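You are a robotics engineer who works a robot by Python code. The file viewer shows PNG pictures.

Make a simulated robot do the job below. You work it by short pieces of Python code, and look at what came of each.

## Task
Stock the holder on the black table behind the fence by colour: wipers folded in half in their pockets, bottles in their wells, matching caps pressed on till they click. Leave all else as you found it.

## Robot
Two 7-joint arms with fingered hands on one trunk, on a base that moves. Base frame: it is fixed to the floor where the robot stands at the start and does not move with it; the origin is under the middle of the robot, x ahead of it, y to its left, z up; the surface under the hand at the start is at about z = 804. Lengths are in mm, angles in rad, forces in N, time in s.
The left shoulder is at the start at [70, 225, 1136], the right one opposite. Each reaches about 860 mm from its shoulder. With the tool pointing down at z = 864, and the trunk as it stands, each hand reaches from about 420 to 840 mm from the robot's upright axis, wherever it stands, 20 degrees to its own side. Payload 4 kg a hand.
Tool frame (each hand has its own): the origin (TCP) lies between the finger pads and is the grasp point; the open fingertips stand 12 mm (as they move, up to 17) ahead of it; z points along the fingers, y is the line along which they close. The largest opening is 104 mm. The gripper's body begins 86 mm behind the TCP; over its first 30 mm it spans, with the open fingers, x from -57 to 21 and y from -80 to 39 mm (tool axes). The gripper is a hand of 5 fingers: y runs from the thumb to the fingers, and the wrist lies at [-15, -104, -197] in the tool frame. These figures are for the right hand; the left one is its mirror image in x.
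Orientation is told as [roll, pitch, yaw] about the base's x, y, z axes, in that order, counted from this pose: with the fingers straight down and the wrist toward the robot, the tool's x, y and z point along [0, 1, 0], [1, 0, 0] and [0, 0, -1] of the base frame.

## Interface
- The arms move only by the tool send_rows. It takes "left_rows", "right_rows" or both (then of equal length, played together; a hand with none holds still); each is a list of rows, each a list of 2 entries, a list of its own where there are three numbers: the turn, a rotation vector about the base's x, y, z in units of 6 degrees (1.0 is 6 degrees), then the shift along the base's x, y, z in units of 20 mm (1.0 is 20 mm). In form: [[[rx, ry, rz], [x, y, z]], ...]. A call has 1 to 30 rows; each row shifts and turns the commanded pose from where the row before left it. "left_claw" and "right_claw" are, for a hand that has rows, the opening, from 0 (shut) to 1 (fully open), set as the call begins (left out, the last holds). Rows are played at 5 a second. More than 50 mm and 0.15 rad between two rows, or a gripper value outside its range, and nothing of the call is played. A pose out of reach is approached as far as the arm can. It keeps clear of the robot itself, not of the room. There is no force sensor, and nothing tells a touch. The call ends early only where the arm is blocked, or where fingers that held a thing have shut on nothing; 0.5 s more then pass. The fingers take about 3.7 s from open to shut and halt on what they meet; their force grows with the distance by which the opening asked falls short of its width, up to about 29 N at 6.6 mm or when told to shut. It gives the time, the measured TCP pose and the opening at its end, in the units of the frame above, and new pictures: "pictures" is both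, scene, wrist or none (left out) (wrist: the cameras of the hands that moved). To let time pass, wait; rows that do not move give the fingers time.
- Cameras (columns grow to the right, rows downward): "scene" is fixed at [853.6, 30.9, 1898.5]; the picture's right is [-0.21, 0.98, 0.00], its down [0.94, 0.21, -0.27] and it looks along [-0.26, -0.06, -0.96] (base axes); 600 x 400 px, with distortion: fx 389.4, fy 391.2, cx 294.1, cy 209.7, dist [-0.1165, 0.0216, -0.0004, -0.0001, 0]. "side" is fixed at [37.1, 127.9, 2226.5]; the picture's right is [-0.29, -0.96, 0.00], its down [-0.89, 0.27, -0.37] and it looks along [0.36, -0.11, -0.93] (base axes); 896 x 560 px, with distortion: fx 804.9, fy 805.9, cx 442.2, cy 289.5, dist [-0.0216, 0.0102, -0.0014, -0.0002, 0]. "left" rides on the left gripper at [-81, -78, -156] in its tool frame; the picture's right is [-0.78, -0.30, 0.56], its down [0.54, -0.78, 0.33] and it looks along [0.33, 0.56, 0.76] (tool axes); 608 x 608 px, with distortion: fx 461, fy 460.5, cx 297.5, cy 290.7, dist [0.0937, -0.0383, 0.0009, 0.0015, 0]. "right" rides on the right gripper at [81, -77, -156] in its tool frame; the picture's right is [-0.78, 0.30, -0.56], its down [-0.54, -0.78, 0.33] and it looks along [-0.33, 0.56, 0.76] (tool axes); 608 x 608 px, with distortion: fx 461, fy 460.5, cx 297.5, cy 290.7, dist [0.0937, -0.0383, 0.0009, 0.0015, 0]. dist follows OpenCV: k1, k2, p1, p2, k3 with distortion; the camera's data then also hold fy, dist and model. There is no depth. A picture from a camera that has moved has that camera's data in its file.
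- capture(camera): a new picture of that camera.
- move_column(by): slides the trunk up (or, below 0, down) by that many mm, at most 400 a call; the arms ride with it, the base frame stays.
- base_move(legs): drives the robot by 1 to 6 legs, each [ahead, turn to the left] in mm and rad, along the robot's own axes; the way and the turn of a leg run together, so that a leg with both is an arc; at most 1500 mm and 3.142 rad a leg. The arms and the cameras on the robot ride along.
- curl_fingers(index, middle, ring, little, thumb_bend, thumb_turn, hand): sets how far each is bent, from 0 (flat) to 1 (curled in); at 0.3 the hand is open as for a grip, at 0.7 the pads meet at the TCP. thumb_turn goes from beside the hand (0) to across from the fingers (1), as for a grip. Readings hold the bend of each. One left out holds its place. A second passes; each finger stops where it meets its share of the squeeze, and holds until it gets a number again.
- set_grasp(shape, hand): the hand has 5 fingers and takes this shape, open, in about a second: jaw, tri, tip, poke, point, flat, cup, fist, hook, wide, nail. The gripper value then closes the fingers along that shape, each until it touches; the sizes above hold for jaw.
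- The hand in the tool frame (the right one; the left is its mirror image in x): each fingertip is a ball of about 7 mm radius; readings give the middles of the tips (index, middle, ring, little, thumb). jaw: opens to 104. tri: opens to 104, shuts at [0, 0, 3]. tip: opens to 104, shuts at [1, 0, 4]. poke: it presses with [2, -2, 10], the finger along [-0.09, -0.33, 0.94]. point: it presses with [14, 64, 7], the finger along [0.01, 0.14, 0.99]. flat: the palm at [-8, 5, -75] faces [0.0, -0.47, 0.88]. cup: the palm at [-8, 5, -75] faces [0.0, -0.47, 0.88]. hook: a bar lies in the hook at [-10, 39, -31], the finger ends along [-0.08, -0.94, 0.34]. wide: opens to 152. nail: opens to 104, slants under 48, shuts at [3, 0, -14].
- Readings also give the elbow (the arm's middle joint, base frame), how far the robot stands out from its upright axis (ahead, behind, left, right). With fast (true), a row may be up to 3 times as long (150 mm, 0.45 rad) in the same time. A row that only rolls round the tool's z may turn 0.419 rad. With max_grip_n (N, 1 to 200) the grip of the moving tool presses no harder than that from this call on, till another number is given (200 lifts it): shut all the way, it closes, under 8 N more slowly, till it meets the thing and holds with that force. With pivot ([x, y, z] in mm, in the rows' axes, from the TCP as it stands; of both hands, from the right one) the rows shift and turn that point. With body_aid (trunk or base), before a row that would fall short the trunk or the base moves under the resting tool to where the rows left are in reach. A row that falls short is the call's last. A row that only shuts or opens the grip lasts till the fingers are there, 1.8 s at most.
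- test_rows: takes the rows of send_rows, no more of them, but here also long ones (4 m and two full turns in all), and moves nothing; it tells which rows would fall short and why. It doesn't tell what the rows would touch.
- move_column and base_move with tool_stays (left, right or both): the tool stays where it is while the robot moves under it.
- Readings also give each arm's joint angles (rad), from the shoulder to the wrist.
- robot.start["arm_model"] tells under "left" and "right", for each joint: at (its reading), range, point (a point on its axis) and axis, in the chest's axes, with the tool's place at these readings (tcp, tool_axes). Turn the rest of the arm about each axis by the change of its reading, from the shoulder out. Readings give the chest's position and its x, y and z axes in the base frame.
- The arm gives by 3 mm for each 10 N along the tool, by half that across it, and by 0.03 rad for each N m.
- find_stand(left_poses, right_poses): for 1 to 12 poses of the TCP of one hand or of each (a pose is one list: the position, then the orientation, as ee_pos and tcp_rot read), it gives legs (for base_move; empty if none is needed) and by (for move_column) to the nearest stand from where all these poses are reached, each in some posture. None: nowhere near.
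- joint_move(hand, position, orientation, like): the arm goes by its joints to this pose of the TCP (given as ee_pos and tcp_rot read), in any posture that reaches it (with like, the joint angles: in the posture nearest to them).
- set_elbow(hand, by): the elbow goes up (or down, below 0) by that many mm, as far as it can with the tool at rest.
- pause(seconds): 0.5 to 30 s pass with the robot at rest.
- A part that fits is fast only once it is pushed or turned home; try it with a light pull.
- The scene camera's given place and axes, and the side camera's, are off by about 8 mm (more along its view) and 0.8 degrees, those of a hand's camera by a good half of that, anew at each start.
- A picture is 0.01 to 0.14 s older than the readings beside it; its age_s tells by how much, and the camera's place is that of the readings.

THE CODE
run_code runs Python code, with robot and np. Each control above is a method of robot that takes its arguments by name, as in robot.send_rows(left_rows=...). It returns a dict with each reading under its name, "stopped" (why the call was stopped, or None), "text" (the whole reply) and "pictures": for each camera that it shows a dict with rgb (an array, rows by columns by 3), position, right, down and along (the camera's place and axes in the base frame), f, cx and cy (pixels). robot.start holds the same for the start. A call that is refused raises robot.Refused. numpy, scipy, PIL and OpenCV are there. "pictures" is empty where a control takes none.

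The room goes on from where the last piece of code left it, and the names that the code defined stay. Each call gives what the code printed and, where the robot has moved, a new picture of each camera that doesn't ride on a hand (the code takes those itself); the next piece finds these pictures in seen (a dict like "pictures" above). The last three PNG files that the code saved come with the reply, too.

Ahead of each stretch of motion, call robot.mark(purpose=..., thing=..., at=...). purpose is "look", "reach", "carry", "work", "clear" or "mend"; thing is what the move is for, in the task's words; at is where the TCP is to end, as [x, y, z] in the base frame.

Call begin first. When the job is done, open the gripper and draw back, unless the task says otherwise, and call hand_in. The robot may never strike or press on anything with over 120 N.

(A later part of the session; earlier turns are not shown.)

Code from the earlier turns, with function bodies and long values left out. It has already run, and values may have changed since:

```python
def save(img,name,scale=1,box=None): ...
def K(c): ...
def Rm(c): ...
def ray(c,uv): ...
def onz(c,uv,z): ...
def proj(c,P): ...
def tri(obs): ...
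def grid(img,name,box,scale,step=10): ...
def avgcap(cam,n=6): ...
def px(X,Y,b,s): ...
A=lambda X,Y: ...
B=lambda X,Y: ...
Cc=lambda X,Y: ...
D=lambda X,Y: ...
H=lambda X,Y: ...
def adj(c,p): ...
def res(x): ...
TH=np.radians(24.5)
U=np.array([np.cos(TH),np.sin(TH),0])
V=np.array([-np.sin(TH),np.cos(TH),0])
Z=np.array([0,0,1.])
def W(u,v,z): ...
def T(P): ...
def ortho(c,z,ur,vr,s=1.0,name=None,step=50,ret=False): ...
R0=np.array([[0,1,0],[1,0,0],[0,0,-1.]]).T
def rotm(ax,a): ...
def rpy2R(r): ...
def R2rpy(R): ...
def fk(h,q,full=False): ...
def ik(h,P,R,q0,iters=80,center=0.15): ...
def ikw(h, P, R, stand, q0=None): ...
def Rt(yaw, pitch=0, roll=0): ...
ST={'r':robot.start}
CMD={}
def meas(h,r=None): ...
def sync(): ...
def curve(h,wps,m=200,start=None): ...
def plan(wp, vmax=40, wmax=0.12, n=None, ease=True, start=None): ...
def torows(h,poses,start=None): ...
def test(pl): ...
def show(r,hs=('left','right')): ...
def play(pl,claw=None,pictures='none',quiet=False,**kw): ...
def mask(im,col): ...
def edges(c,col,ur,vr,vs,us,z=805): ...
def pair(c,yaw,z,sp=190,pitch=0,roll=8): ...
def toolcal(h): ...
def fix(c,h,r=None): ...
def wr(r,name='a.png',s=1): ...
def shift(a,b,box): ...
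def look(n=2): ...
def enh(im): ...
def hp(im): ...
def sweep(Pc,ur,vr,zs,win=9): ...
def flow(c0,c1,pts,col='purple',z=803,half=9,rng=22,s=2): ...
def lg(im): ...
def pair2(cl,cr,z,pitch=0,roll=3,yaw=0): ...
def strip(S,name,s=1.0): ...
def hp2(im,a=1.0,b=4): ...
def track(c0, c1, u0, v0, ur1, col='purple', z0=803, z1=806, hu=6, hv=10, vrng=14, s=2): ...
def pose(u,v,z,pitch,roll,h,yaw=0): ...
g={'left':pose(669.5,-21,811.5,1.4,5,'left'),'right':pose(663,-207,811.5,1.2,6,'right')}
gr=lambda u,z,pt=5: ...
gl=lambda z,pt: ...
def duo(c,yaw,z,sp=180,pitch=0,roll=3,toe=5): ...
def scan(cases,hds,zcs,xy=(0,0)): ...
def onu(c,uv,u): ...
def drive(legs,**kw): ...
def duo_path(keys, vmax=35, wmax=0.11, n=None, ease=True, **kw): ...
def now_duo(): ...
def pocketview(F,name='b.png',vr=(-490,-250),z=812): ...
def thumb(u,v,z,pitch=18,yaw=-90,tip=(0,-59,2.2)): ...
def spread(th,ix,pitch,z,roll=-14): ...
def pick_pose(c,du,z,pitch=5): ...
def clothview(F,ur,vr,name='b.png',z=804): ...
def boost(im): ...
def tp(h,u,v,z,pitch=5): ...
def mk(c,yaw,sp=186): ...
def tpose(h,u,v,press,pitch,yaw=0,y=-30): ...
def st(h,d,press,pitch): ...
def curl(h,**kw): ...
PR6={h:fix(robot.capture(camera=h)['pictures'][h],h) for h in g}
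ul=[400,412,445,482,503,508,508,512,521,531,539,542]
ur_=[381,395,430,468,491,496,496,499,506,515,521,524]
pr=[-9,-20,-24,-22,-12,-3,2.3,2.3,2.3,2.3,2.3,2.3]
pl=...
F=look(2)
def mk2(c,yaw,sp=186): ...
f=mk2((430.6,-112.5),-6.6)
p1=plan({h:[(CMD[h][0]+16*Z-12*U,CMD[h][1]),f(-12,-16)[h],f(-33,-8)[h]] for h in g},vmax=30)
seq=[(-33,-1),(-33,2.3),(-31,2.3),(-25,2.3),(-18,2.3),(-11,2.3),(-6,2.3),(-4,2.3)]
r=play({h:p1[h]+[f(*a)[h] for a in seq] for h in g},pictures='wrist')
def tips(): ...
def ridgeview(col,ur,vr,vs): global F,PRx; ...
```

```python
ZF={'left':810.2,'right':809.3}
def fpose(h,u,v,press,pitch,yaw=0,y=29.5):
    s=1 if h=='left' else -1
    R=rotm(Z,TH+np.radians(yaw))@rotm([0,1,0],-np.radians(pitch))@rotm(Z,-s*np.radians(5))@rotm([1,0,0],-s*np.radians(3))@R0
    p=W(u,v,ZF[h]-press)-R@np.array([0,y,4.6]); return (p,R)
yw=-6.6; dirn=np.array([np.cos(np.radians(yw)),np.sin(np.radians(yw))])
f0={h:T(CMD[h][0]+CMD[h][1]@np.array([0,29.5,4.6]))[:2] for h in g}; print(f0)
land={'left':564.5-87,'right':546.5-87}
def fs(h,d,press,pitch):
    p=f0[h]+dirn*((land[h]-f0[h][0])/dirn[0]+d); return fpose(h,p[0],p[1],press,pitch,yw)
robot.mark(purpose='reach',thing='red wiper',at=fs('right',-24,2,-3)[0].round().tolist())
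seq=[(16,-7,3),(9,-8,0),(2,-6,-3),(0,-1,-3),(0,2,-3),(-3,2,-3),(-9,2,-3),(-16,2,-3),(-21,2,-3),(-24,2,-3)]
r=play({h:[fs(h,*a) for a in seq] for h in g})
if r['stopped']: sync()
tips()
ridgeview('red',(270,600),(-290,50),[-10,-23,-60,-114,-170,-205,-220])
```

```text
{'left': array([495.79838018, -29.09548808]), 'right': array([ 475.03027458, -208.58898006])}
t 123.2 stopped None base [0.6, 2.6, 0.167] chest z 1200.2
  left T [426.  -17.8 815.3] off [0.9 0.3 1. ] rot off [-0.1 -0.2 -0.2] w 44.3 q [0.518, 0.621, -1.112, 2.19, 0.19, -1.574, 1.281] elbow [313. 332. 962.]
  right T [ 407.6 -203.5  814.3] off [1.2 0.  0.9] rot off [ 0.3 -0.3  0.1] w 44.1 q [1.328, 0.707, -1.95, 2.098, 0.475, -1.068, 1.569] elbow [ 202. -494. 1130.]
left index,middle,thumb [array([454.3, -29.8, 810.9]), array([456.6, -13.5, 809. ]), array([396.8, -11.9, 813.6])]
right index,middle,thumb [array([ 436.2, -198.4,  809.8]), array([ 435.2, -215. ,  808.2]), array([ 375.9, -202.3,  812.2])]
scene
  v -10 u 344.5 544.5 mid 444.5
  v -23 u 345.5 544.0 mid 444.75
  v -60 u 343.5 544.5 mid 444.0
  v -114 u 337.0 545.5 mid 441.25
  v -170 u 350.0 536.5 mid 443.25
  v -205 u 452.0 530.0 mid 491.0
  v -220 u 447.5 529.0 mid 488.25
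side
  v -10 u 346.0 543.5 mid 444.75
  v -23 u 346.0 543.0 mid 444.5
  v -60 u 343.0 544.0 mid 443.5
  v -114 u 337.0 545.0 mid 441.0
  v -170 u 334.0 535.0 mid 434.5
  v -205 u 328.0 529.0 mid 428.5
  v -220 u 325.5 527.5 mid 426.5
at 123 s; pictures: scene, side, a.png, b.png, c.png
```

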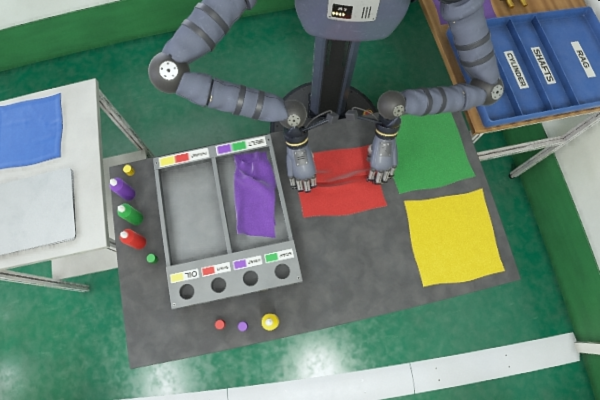

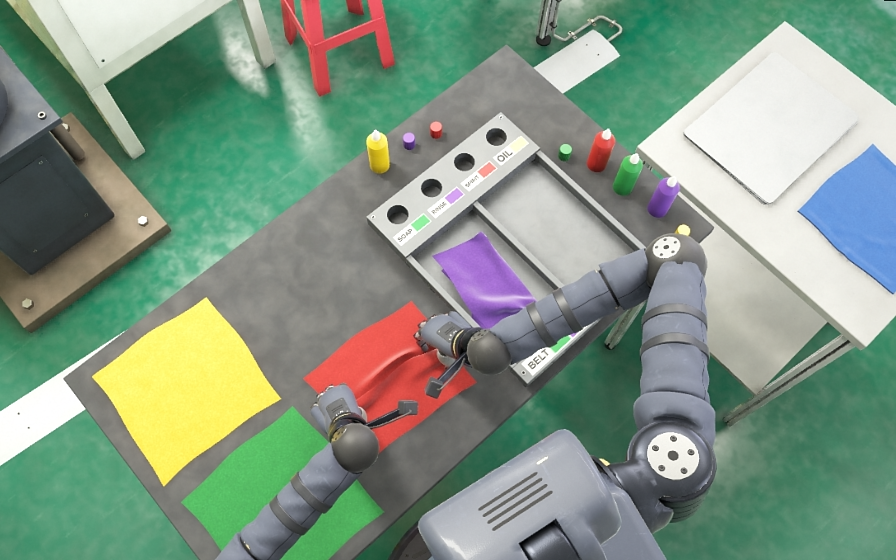

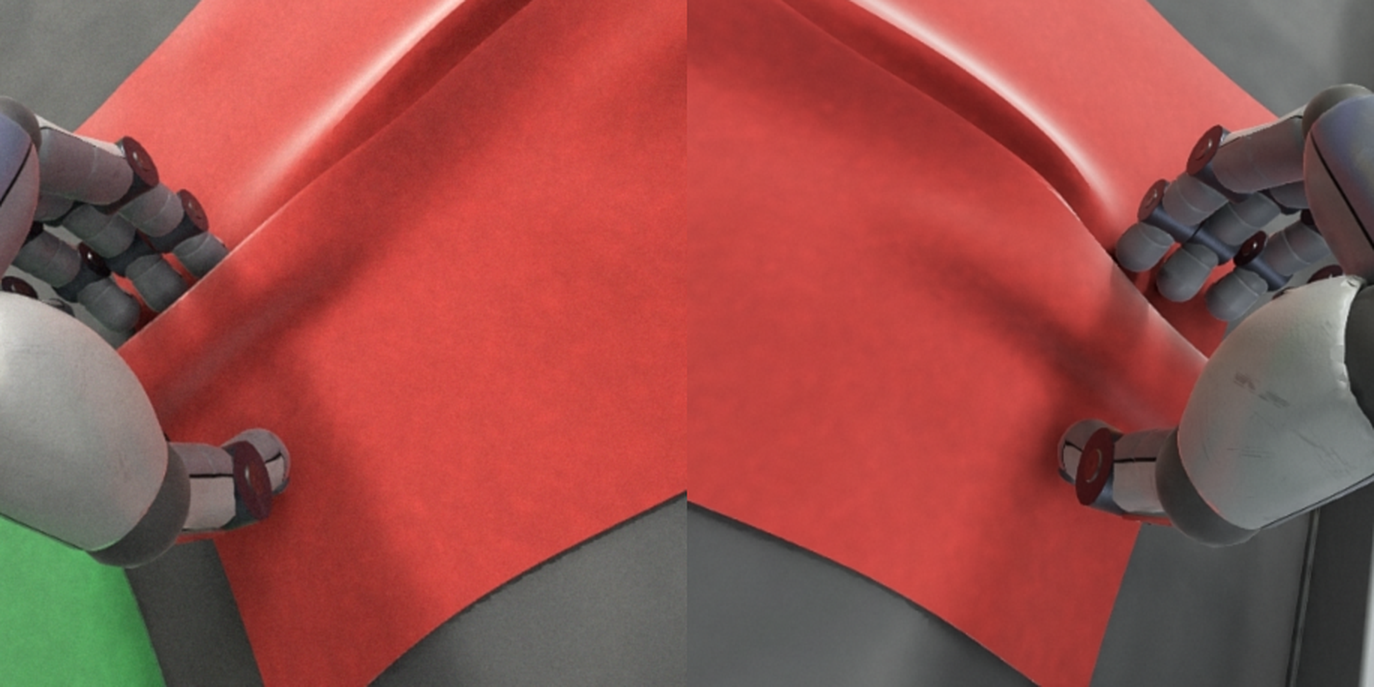

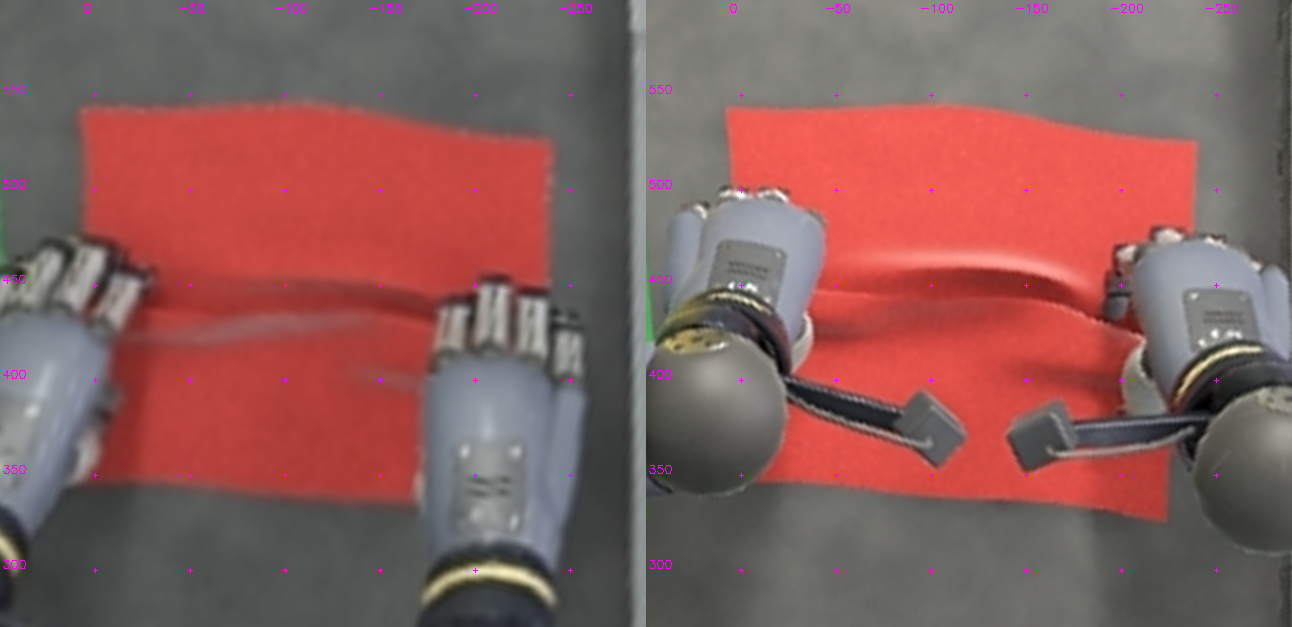

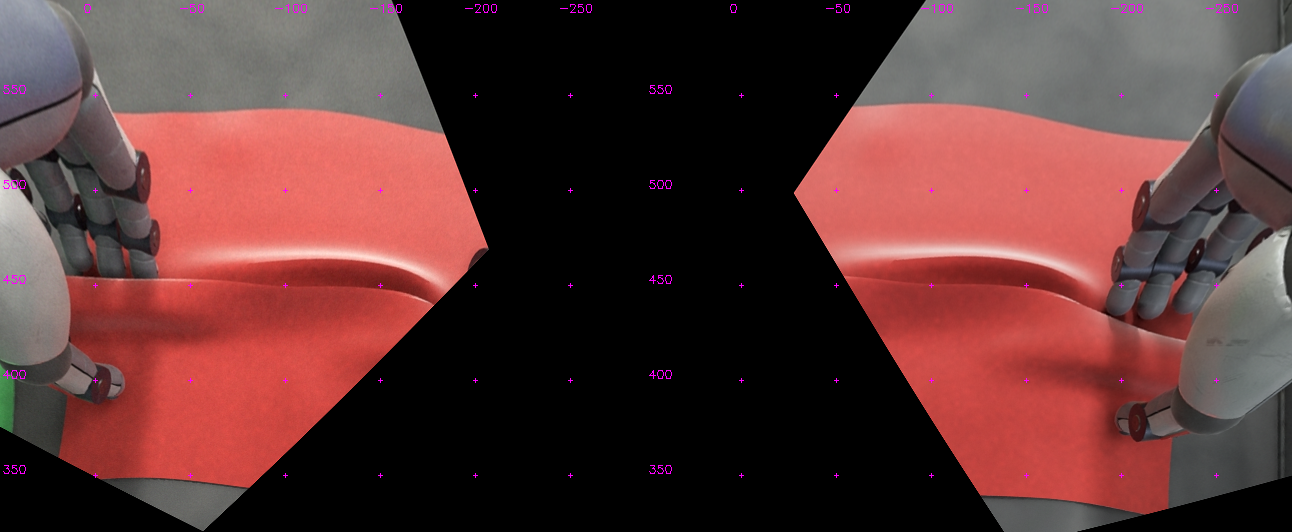

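```python
def endpose(h,d,z,pitch,yaw):
    s=1 if h=='left' else -1; a=np.radians(yaw)
    R=rotm(Z,TH+a)@rotm([0,1,0],-np.radians(pitch))@rotm(Z,-s*np.radians(5))@rotm([1,0,0],-s*np.radians(3))@R0
    p=T(CMD[h][0]); return (W(p[0]+d*np.cos(a),p[1]+d*np.sin(a),z),R)
e={'left':endpose('left',11,813.3,2.5,yw),'right':endpose('right',9,812.4,2.5,yw)}
pl=plan({h:[e[h]] for h in g},n=7,ease=False)
r=play({h:pl[h]+[e[h]]*2 for h in g},{'left':0,'right':0},max_grip_n=8)
if r['stopped']: sync()
tips(); print(r['left_fingertips'],r['right_fingertips'])
ridgeview('red',(270,600),(-290,50),[-10,-23,-60,-114,-170,-205,-220])
```

```text
t 125.7 stopped None base [0.5, 2.6, 0.167] chest z 1200.2
  left T [435.6 -18.6 815.1] off [-0.4  0.7  1.8] rot off [-0.2  0.1  0.1] w 0.0 q [0.503, 0.625, -1.14, 2.187, 0.075, -1.541, 1.3] elbow [309. 335. 961.]
  right T [ 415.  -204.5  814.2] off [-0.4  0.   1.8] rot off [-0.  -0.1 -0.1] w 0.0 q [1.285, 0.714, -1.944, 2.108, 0.326, -1.094, 1.62] elbow [ 198. -495. 1119.]
left index,middle,thumb [array([438. , -24.8, 811.3]), array([442.5,  -8.4, 810.5]), array([423.9, -17.5, 811.1])]
right index,middle,thumb [array([ 420.1, -198. ,  811.6]), array([ 418.6, -215.1,  808.3]), array([ 404. , -203.9,  809.5])]
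[[-5.4, 3.4, 4.2], [11.6, 4.5, 4.2], [28.0, 0.1, -0.8], [43.1, 1.7, -12.3], [-1.0, -11.8, 3.6]] [[6.5, 4.8, 3.1], [-10.8, 3.7, 5.6], [-27.0, 0.5, -0.2], [-42.8, 1.8, -12.5], [0.1, -11.2, 4.2]]
scene
  v -10 u 352.0 535.0 mid 443.5
  v -23 u 353.0 535.0 mid 444.0
  v -60 u 351.0 537.0 mid 444.0
  v -114 u 344.5 538.5 mid 441.5
  v -170 u 356.0 529.5 mid 442.75
  v -205 u 436.5 524.0 mid 480.25
  v -220 u 418.5 522.5 mid 470.5
side
  v -10 u 410.5 534.5 mid 472.5
  v -23 u 353.5 534.0 mid 443.75
  v -60 u 350.5 536.0 mid 443.25
  v -114 u 345.0 537.5 mid 441.25
  v -170 u 368.5 528.0 mid 448.25
  v -205 u 337.5 522.5 mid 430.0
  v -220 u 335.5 521.5 mid 428.5
at 126 s; pictures: scene, side, a.png, b.png, c.png
```

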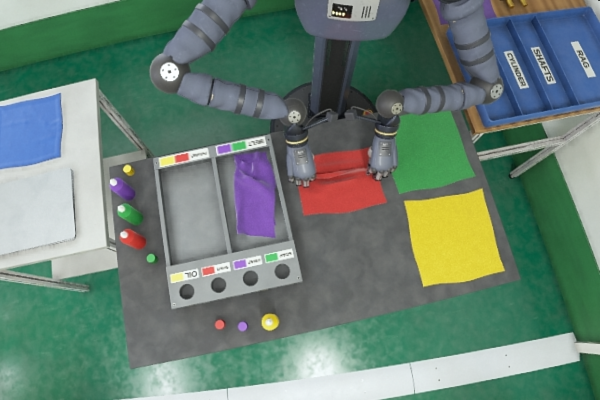

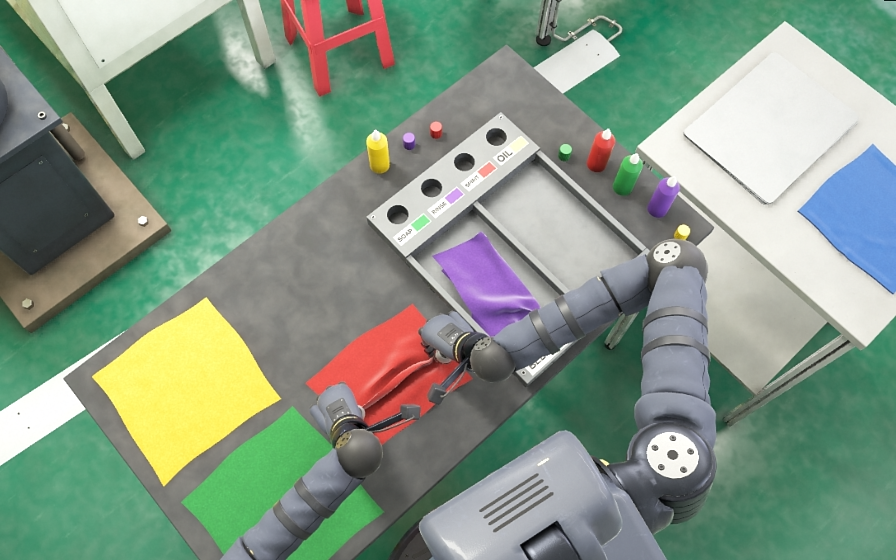

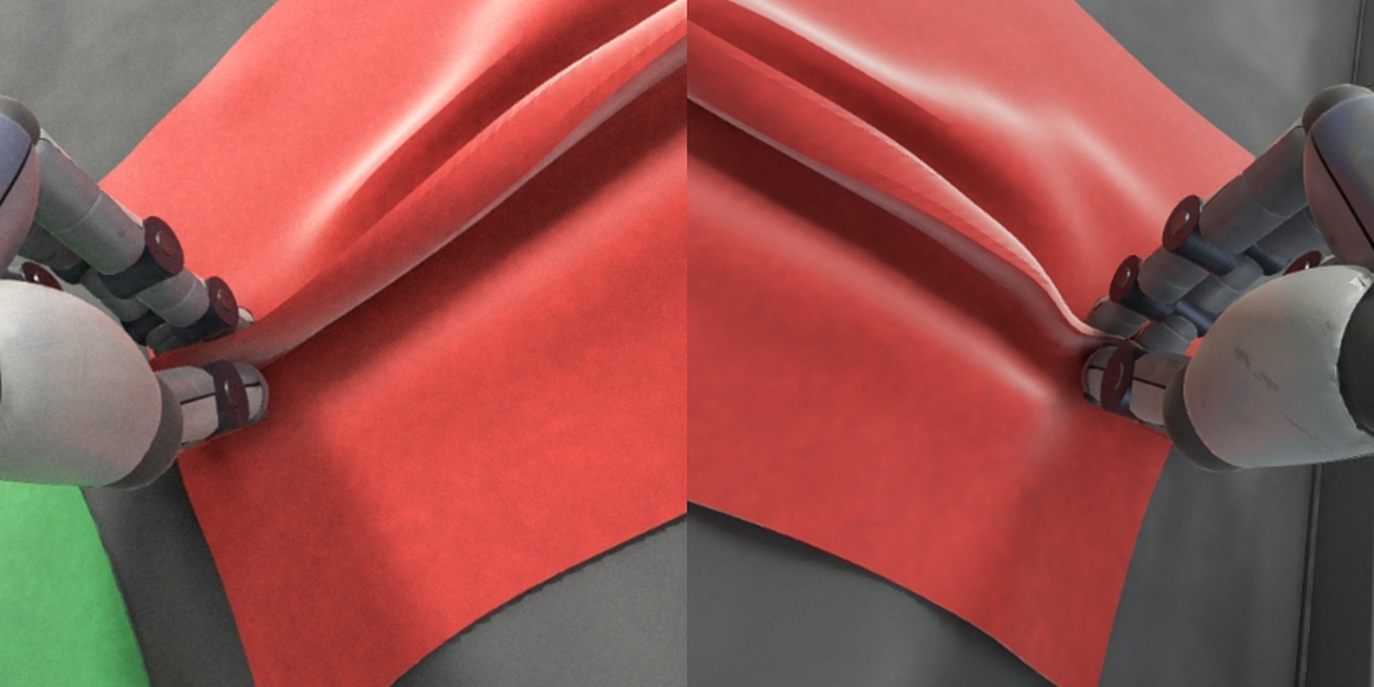

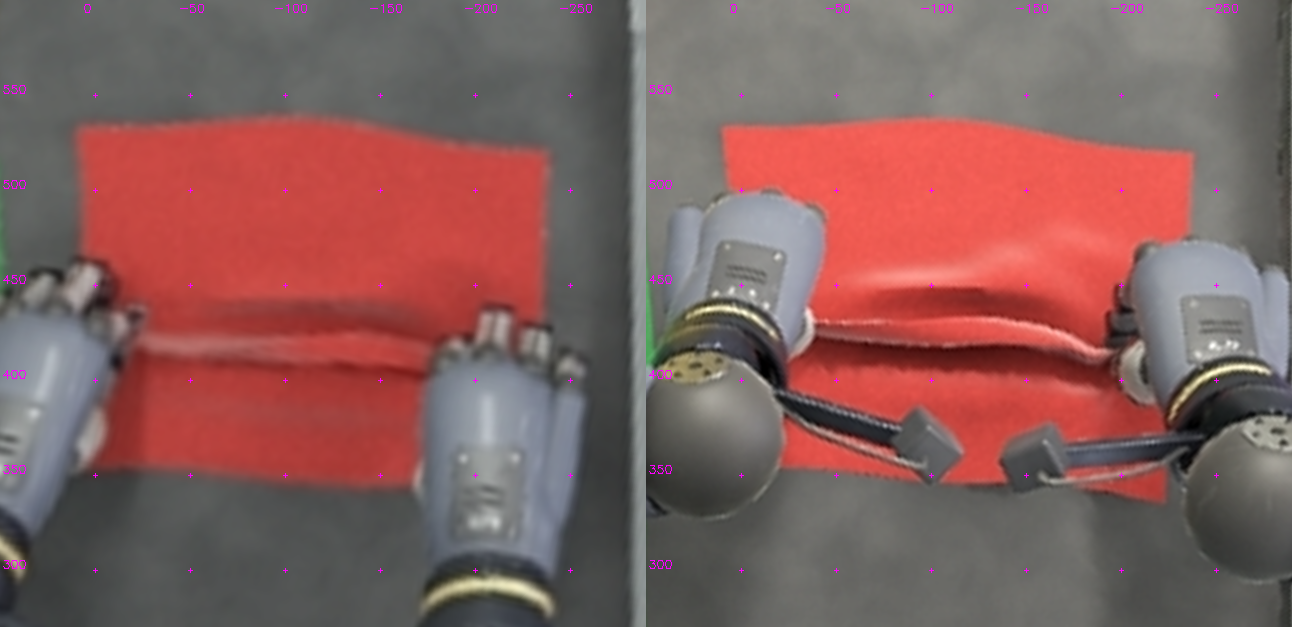

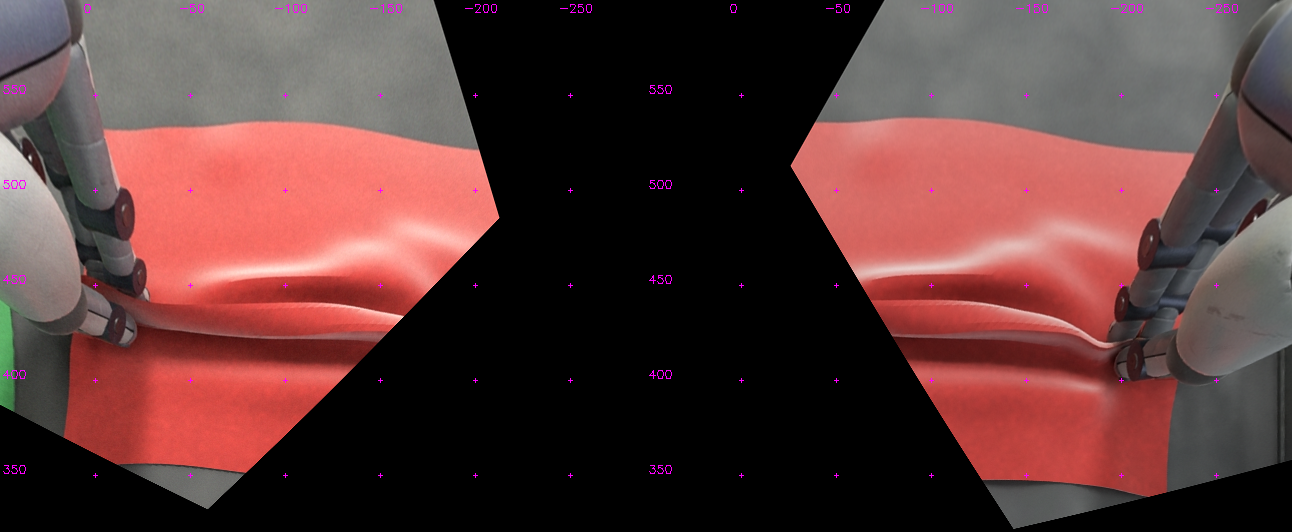

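```python
robot.mark(purpose='mend',thing='red wiper',at=CMD['right'][0].round().tolist())
tb={h:T(meas(h)[0]+meas(h)[1]@np.array(ST['r'][h+'_fingertips'][4]))[:2] for h in g}
half={'left':20.5,'right':26}
pl={h:[] for h in g}
for h in g:
    for k in range(1,9):
        y=min(half[h],9+2.8*k); pl[h].append(tpose(h,*tb[h],[0,0.5,1,1,1,1,1,1][k-1],[9,13,13,12,11,9,7,4][k-1],yw,-y))
    fp=tb[h]+dirn*2*half[h]+np.array([0,-1 if h=='left' else 1])*2*half[h]*np.sin(np.radians(5))
    pl[h]+=[fpose(h,*fp,0.5,-1,yw,half[h]),fpose(h,*fp,2.3,-3,yw,half[h])]
r=play(pl,{h:round((2*half[h]-15)/104,3) for h in g})
if r['stopped']: sync()
tips()
ridgeview('red',(270,600),(-290,50),[-10,-23,-60,-114,-170,-205,-220])
```

```text
t 128.3 stopped None base [0.5, 2.6, 0.167] chest z 1200.1
  left T [445.1 -21.2 815.1] off [0.2 0.2 1.5] rot off [ 0.1 -0.1 -0.1] w 25.6 q [0.546, 0.607, -1.091, 2.135, 0.225, -1.55, 1.251] elbow [319. 327. 965.]
  right T [ 429.8 -204.8  814.3] off [-0.1  0.1  1.4] rot off [ 0.  -0.2 -0.1] w 36.4 q [1.342, 0.674, -1.936, 2.023, 0.527, -1.037, 1.531] elbow [ 212. -488. 1132.]
left index,middle,thumb [array([463.2, -32. , 810.7]), array([465.6, -15. , 809.7]), array([424. , -17.6, 813.1])]
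right index,middle,thumb [array([ 456. , -198.9,  809.8]), array([ 454. , -216.1,  807.6]), array([ 402.4, -203.8,  811.5])]
scene
  v -10 u 355.5 541.0 mid 448.25
  v -23 u 356.0 540.5 mid 448.25
  v -60 u 353.5 540.0 mid 446.75
  v -114 u 347.0 539.0 mid 443.0
  v -170 u 345.5 529.5 mid 437.5
  v -205 u 472.5 524.0 mid 498.25
  v -220 u 471.5 522.5 mid 497.0
side
  v -10 u 356.0 540.0 mid 448.0
  v -23 u 356.5 539.5 mid 448.0
  v -60 u 353.5 539.0 mid 446.25
  v -114 u 347.0 538.5 mid 442.75
  v -170 u 344.5 528.5 mid 436.5
  v -205 u 337.5 522.5 mid 430.0
  v -220 u 335.0 521.5 mid 428.25
at 128 s; pictures: scene, side, a.png, b.png, c.png
```

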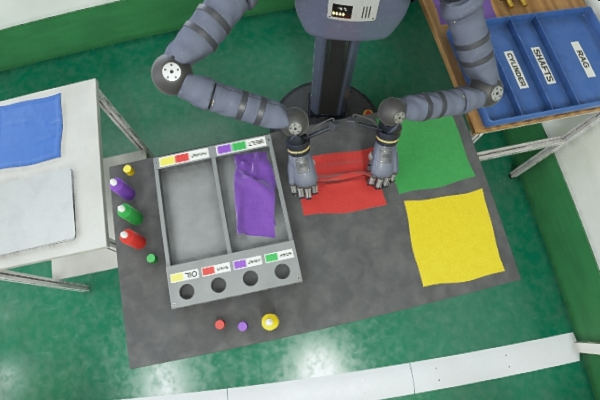

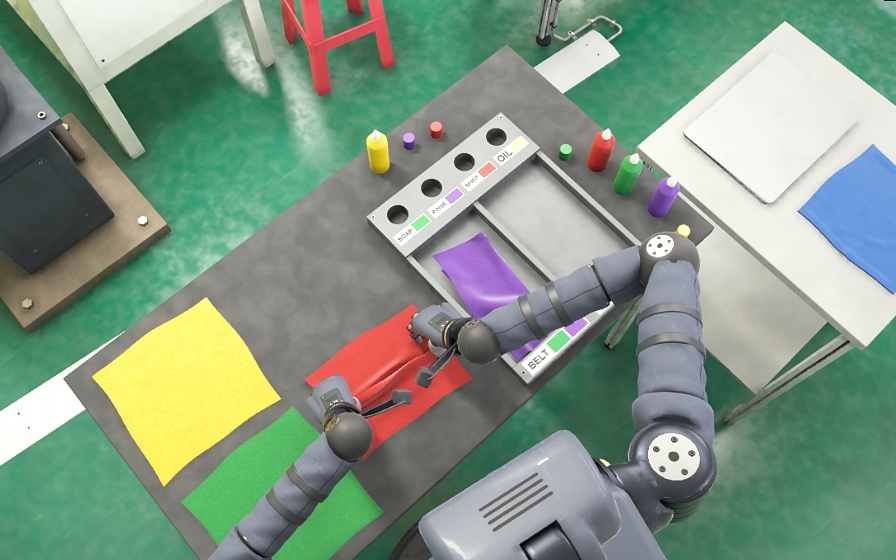

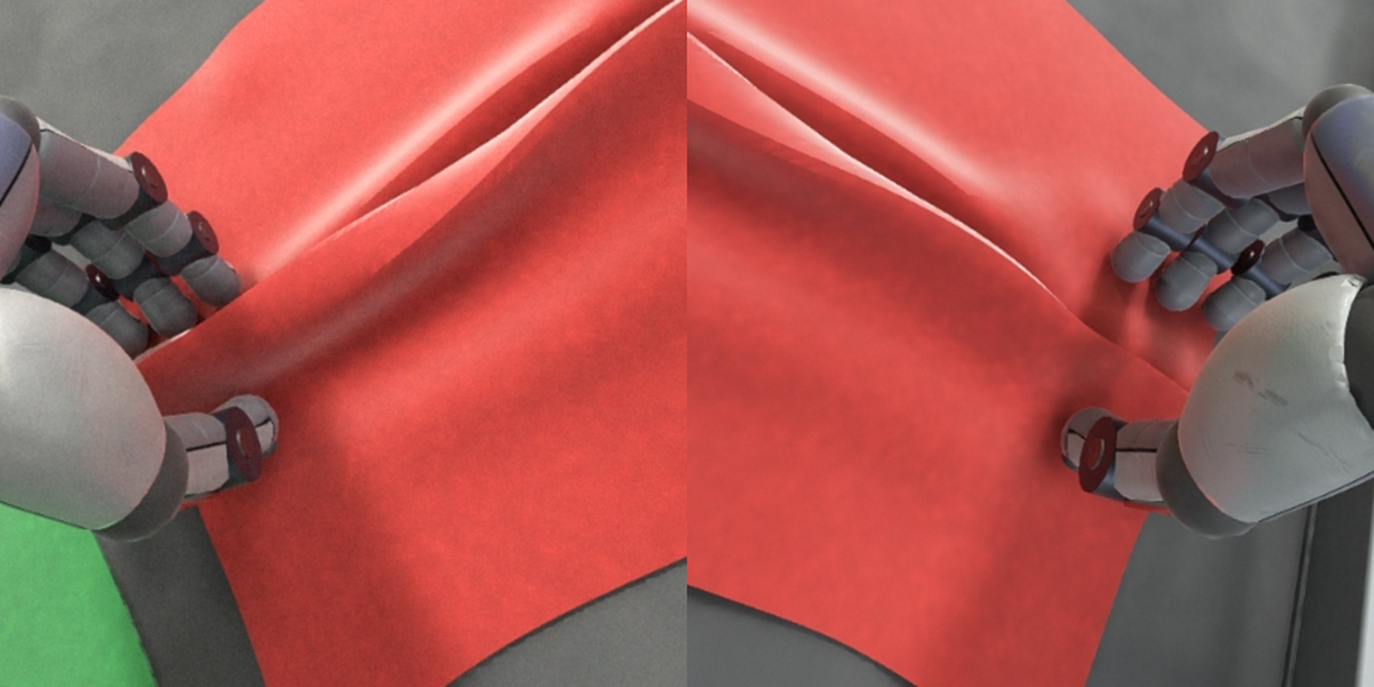

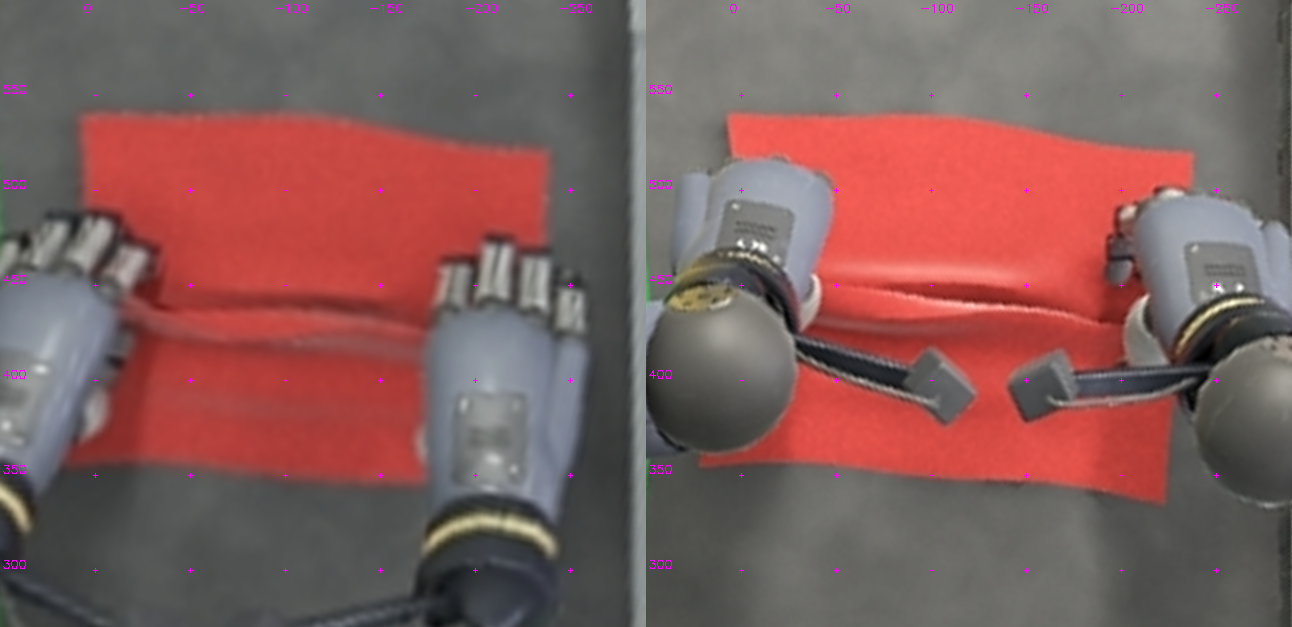

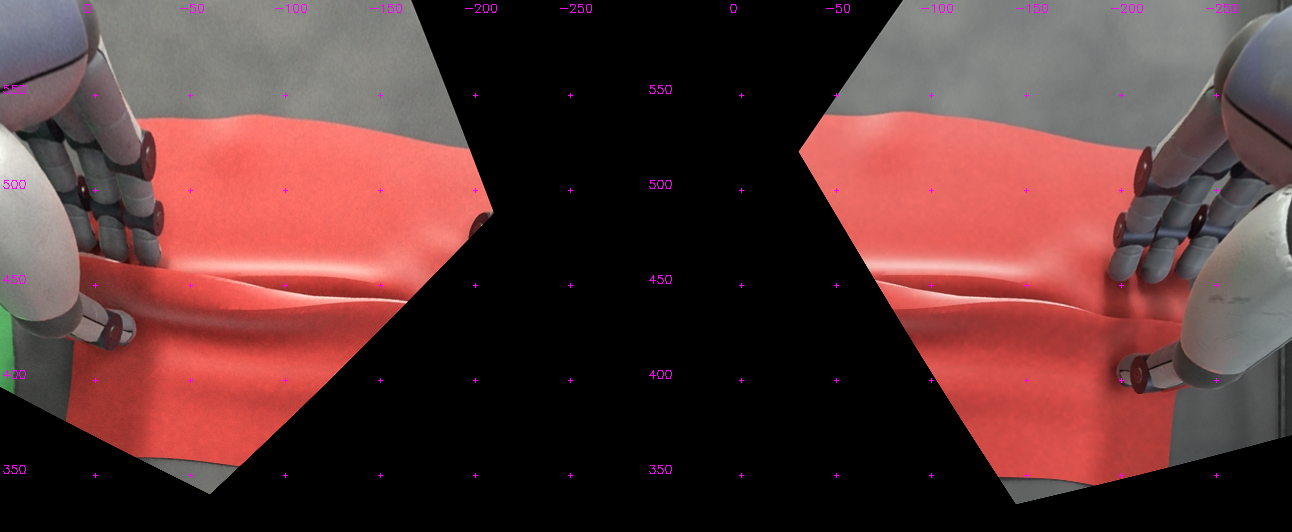

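```python
print(tips())
```

```text
left index,middle,thumb [array([463.2, -32. , 810.7]), array([465.6, -15. , 809.7]), array([424. , -17.6, 813.1])]
right index,middle,thumb [array([ 456. , -198.9,  809.8]), array([ 454. , -216.1,  807.6]), array([ 402.4, -203.8,  811.5])]
None
at 128 s; pictures: none, as the robot has not moved
```

```python
print(yw,dirn)
ridgeview('red',(300,600),(-270,50),[10,-20,-60,-110,-160,-200,-225])
```

```text
-6.6 [ 0.99337277 -0.11493715]
scene
  v 10 u 354.5 368.5 mid 361.5
  v -20 u 355.5 540.0 mid 447.75
  v -60 u 353.5 540.0 mid 446.75
  v -110 u 347.0 539.5 mid 443.25
  v -160 u 345.0 532.0 mid 438.5
  v -200 u 461.0 524.0 mid 492.5
  v -225 u 467.5 522.5 mid 495.0
side
  v 10 u 354.5 361.5 mid 358.0
  v -20 u 356.5 539.5 mid 448.0
  v -60 u 353.5 539.0 mid 446.25
  v -110 u 347.5 538.5 mid 443.0
  v -160 u 345.5 530.5 mid 438.0
  v -200 u 339.0 523.5 mid 431.25
  v -225 u 356.0 521.0 mid 438.5
at 128 s; pictures: a.png, b.png, c.png
```

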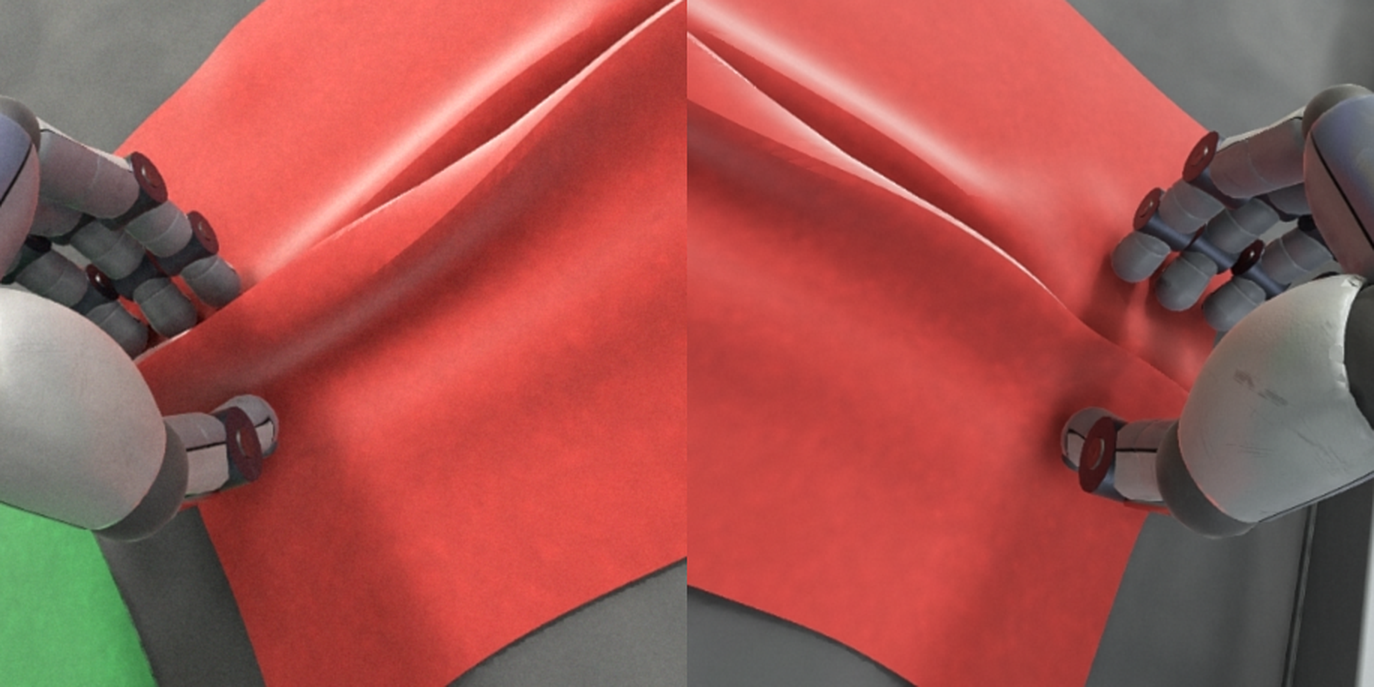

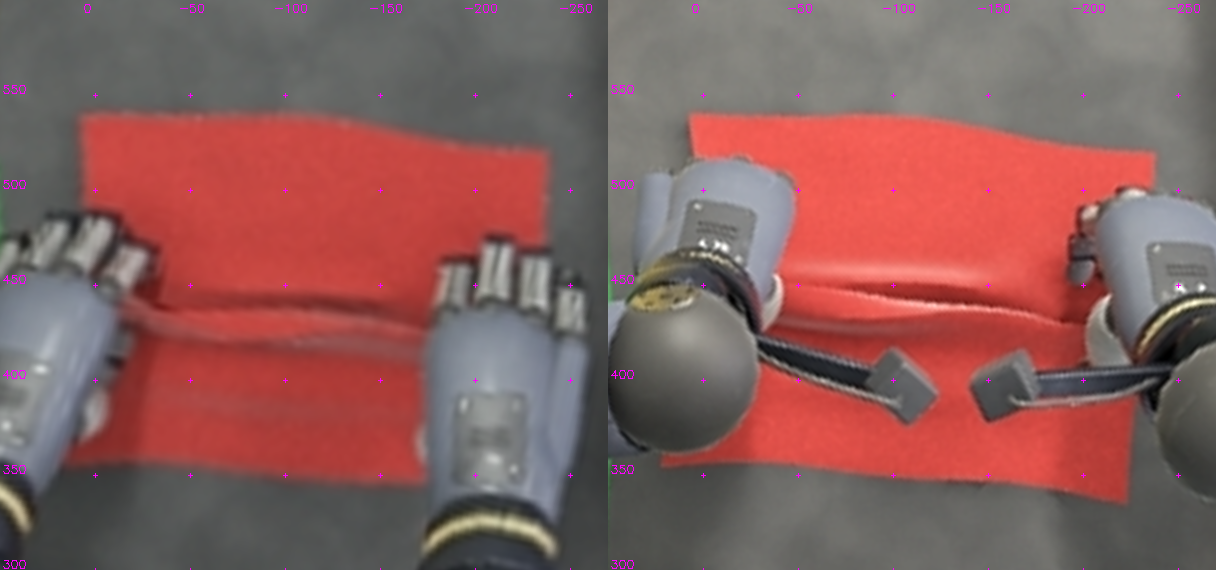

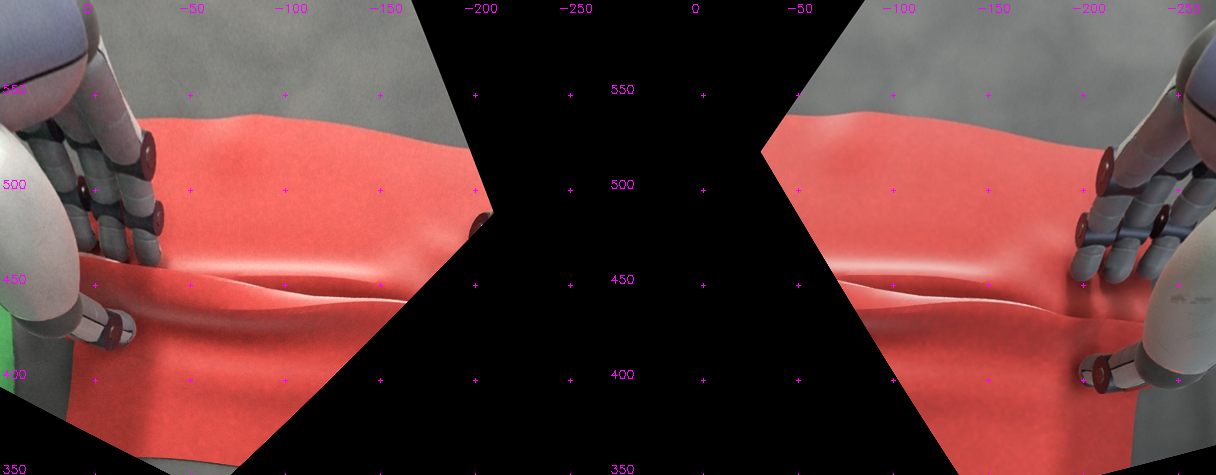

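```python
robot.mark(purpose='reach',thing='red wiper',at=[float(x) for x in W(433,-20,814)])
N=9; pl={}
for h,dd,nn in (('left',-11,4.6),('right',-17,6.5)):
    p0,R=CMD[h]; D=dirn[0]*U+dirn[1]*V
    pl[h]=[(p0+min(1,(i+1)/nn)*(D*dd-Z*0.7),R) for i in range(N)]
r=play(pl,{'left':0,'right':0},max_grip_n=8)
tips()
ridgeview('red',(300,600),(-270,50),[10,-20,-60,-110,-160,-200,-225])
```

```text
t 130.6 stopped None base [0.5, 2.6, 0.167] chest z 1200.1
  left T [434.4 -20.  815.5] off [0.4 0.1 2.6] rot off [-0.  -0.2 -0.1] w 0.0 q [0.529, 0.611, -1.1, 2.164, 0.202, -1.567, 1.267] elbow [315. 329. 962.]
  right T [ 414.  -203.2  814.4] off [ 1.  -0.3  2.2] rot off [ 0.1 -0.3 -0.2] w 0.0 q [1.325, 0.696, -1.936, 2.075, 0.49, -1.07, 1.555] elbow [ 205. -492. 1129.]
left index,middle,thumb [array([440.2, -27.4, 809.2]), array([443.1, -10.2, 809.3]), array([429. , -19.4, 811.3])]
right index,middle,thumb [array([ 420.9, -197. ,  809.5]), array([ 418.3, -213.9,  808.1]), array([ 405. , -202.6,  811.1])]
scene
  v -20 u 358.0 530.5 mid 444.25
  v -60 u 354.0 527.0 mid 440.5
  v -110 u 345.5 523.0 mid 434.25
  v -160 u 342.5 511.5 mid 427.0
  v -200 u 429.0 495.5 mid 462.25
  v -225 u 430.0 489.0 mid 459.5
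side
  v -20 u 358.5 530.0 mid 444.25
  v -60 u 353.5 526.0 mid 439.75
  v -110 u 346.0 522.5 mid 434.25
  v -160 u 342.5 510.0 mid 426.25
  v -200 u 336.0 494.5 mid 415.25
  v -225 u 351.5 487.5 mid 419.5
at 131 s; pictures: scene, side, a.png, b.png, c.png
```

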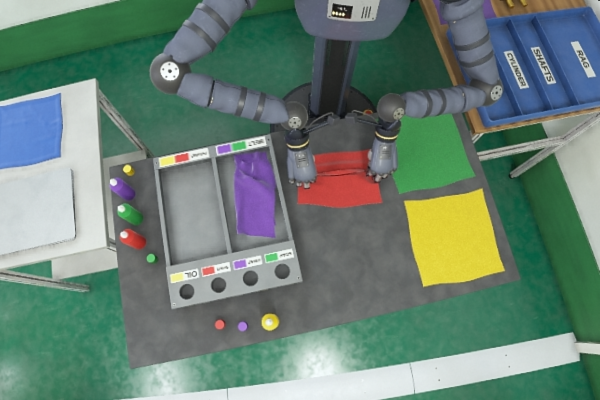

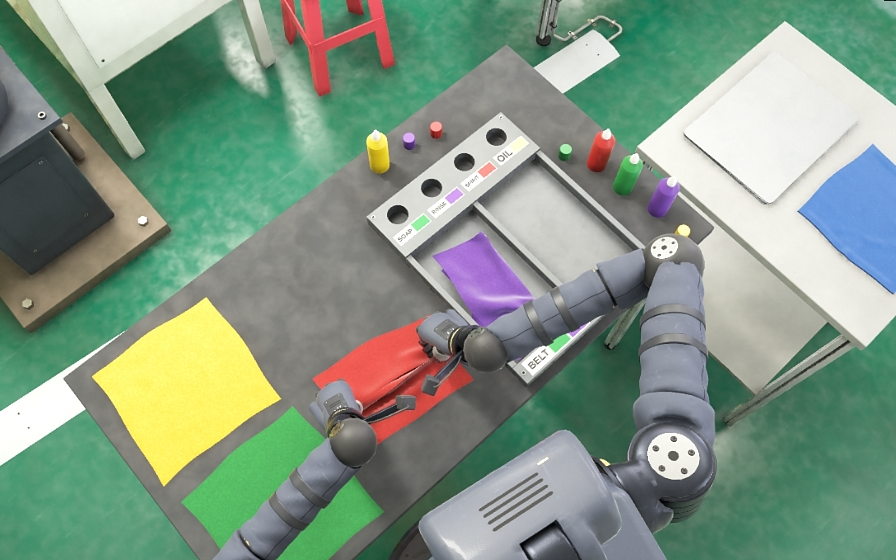

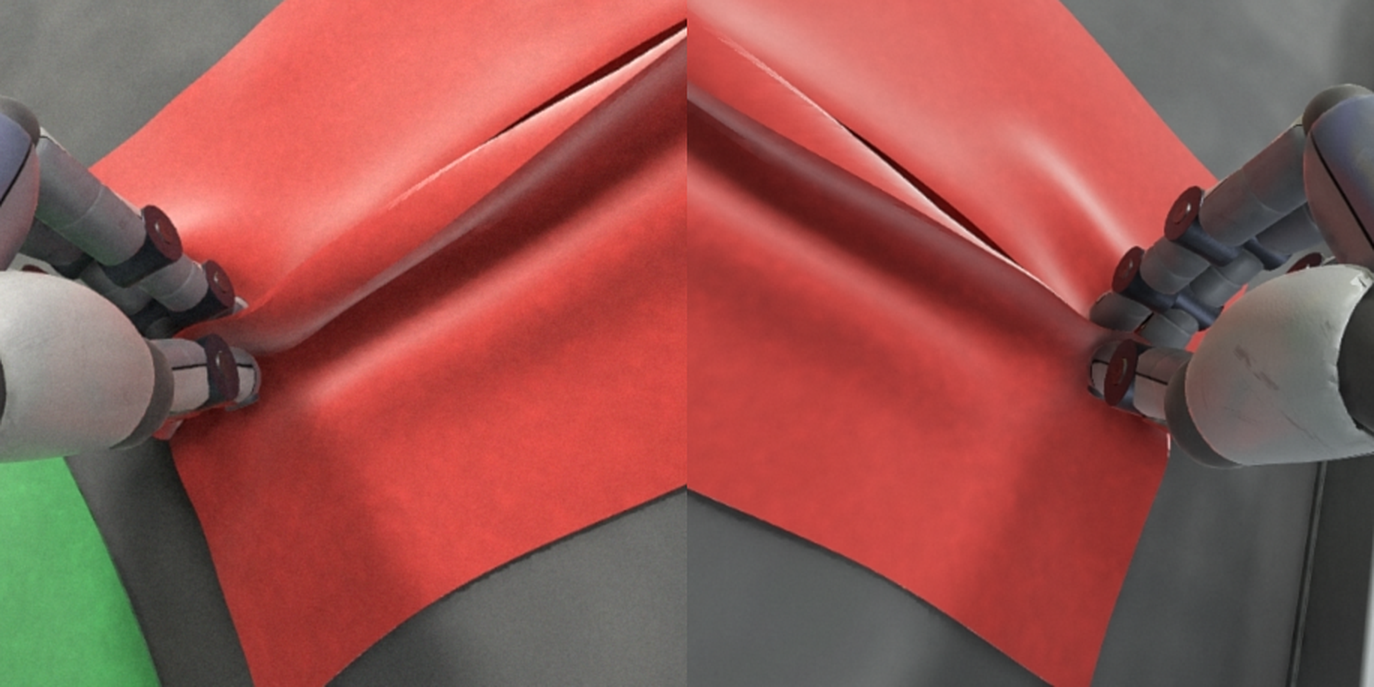

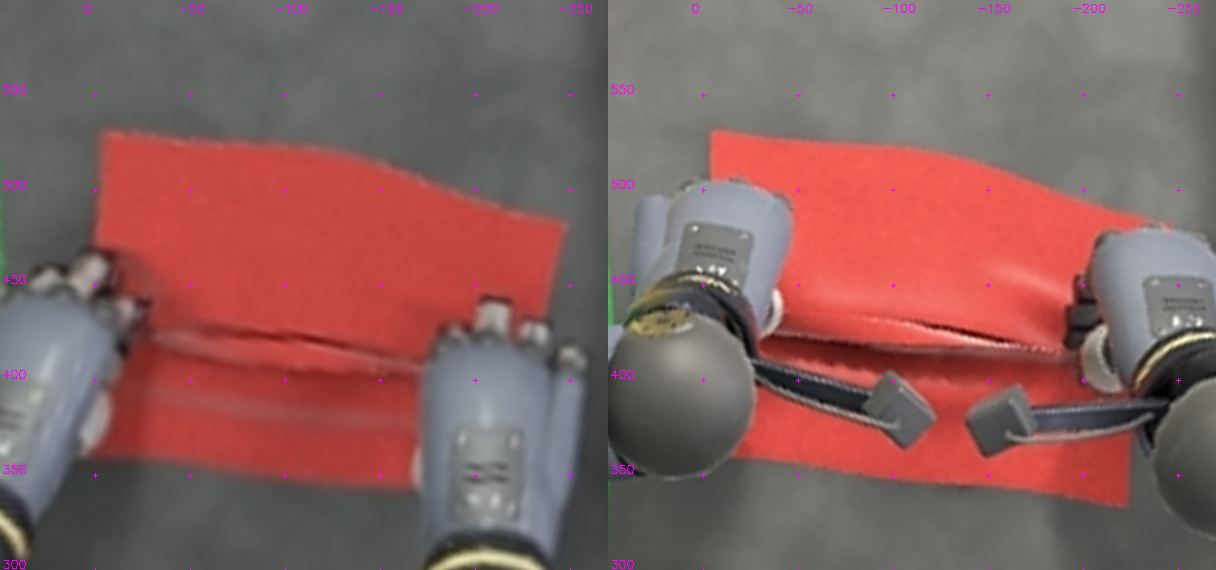

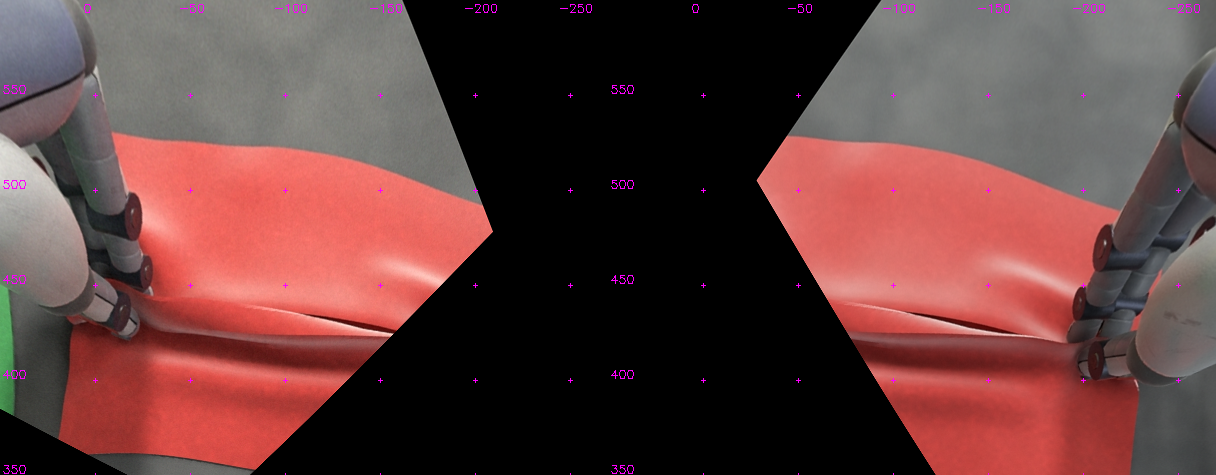

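```python
c=now_duo(); print(c)
robot.mark(purpose='carry',thing='red wiper',at=[float(x) for x in W(434,-20,862)])
wp={h:[(CMD[h][0]+Z*47,CMD[h][1])] for h in g}
pl=plan(wp,vmax=10)
r=play(pl,max_grip_n=12)
tips()
ridgeview('red',(300,600),(-270,50),[-20,-60,-110,-160,-200,-225])
```

```text
(np.float64(423.5016789707182), np.float64(-111.53005190583318), np.float64(-6.544006149489484), np.float64(812.5484828778017))
t 132.6 stopped None base [0.5, 2.6, 0.167] chest z 1199.5
  left T [433.9 -19.6 860.4] off [-0.   0.5  0.5] rot off [ 0.1  0.  -0.1] w 0.0 q [0.6, 0.6, -1.054, 2.248, 0.295, -1.696, 1.255] elbow [333. 322. 972.]
  right T [ 413.1 -202.4  859.7] off [0.  0.5 0.5] rot off [-0.  -0.1 -0.2] w 0.0 q [1.428, 0.721, -1.906, 2.157, 0.611, -1.121, 1.525] elbow [ 205. -499. 1156.]
left index,middle,thumb [array([438.8, -26.8, 855.4]), array([442. ,  -9.9, 854.7]), array([428.5, -19. , 856.2])]
right index,middle,thumb [array([ 419.2, -196. ,  854.9]), array([ 417.4, -213.9,  854.7]), array([ 405.5, -202.2,  856.8])]
scene
  v -20 u 376.0 518.0 mid 447.0
  v -60 u 371.5 512.5 mid 442.0
  v -110 u 363.5 507.5 mid 435.5
  v -160 u 365.5 494.0 mid 429.75
  v -200 u 424.5 478.5 mid 451.5
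  v -225 u 414.5 470.5 mid 442.5
side
  v -60 u 371.5 512.5 mid 442.0
  v -110 u 363.0 507.0 mid 435.0
  v -160 u 359.0 493.0 mid 426.0
  v -200 u 354.0 477.0 mid 415.5
  v -225 u 350.5 381.5 mid 366.0
at 133 s; pictures: scene, side, a.png, b.png, c.png
```

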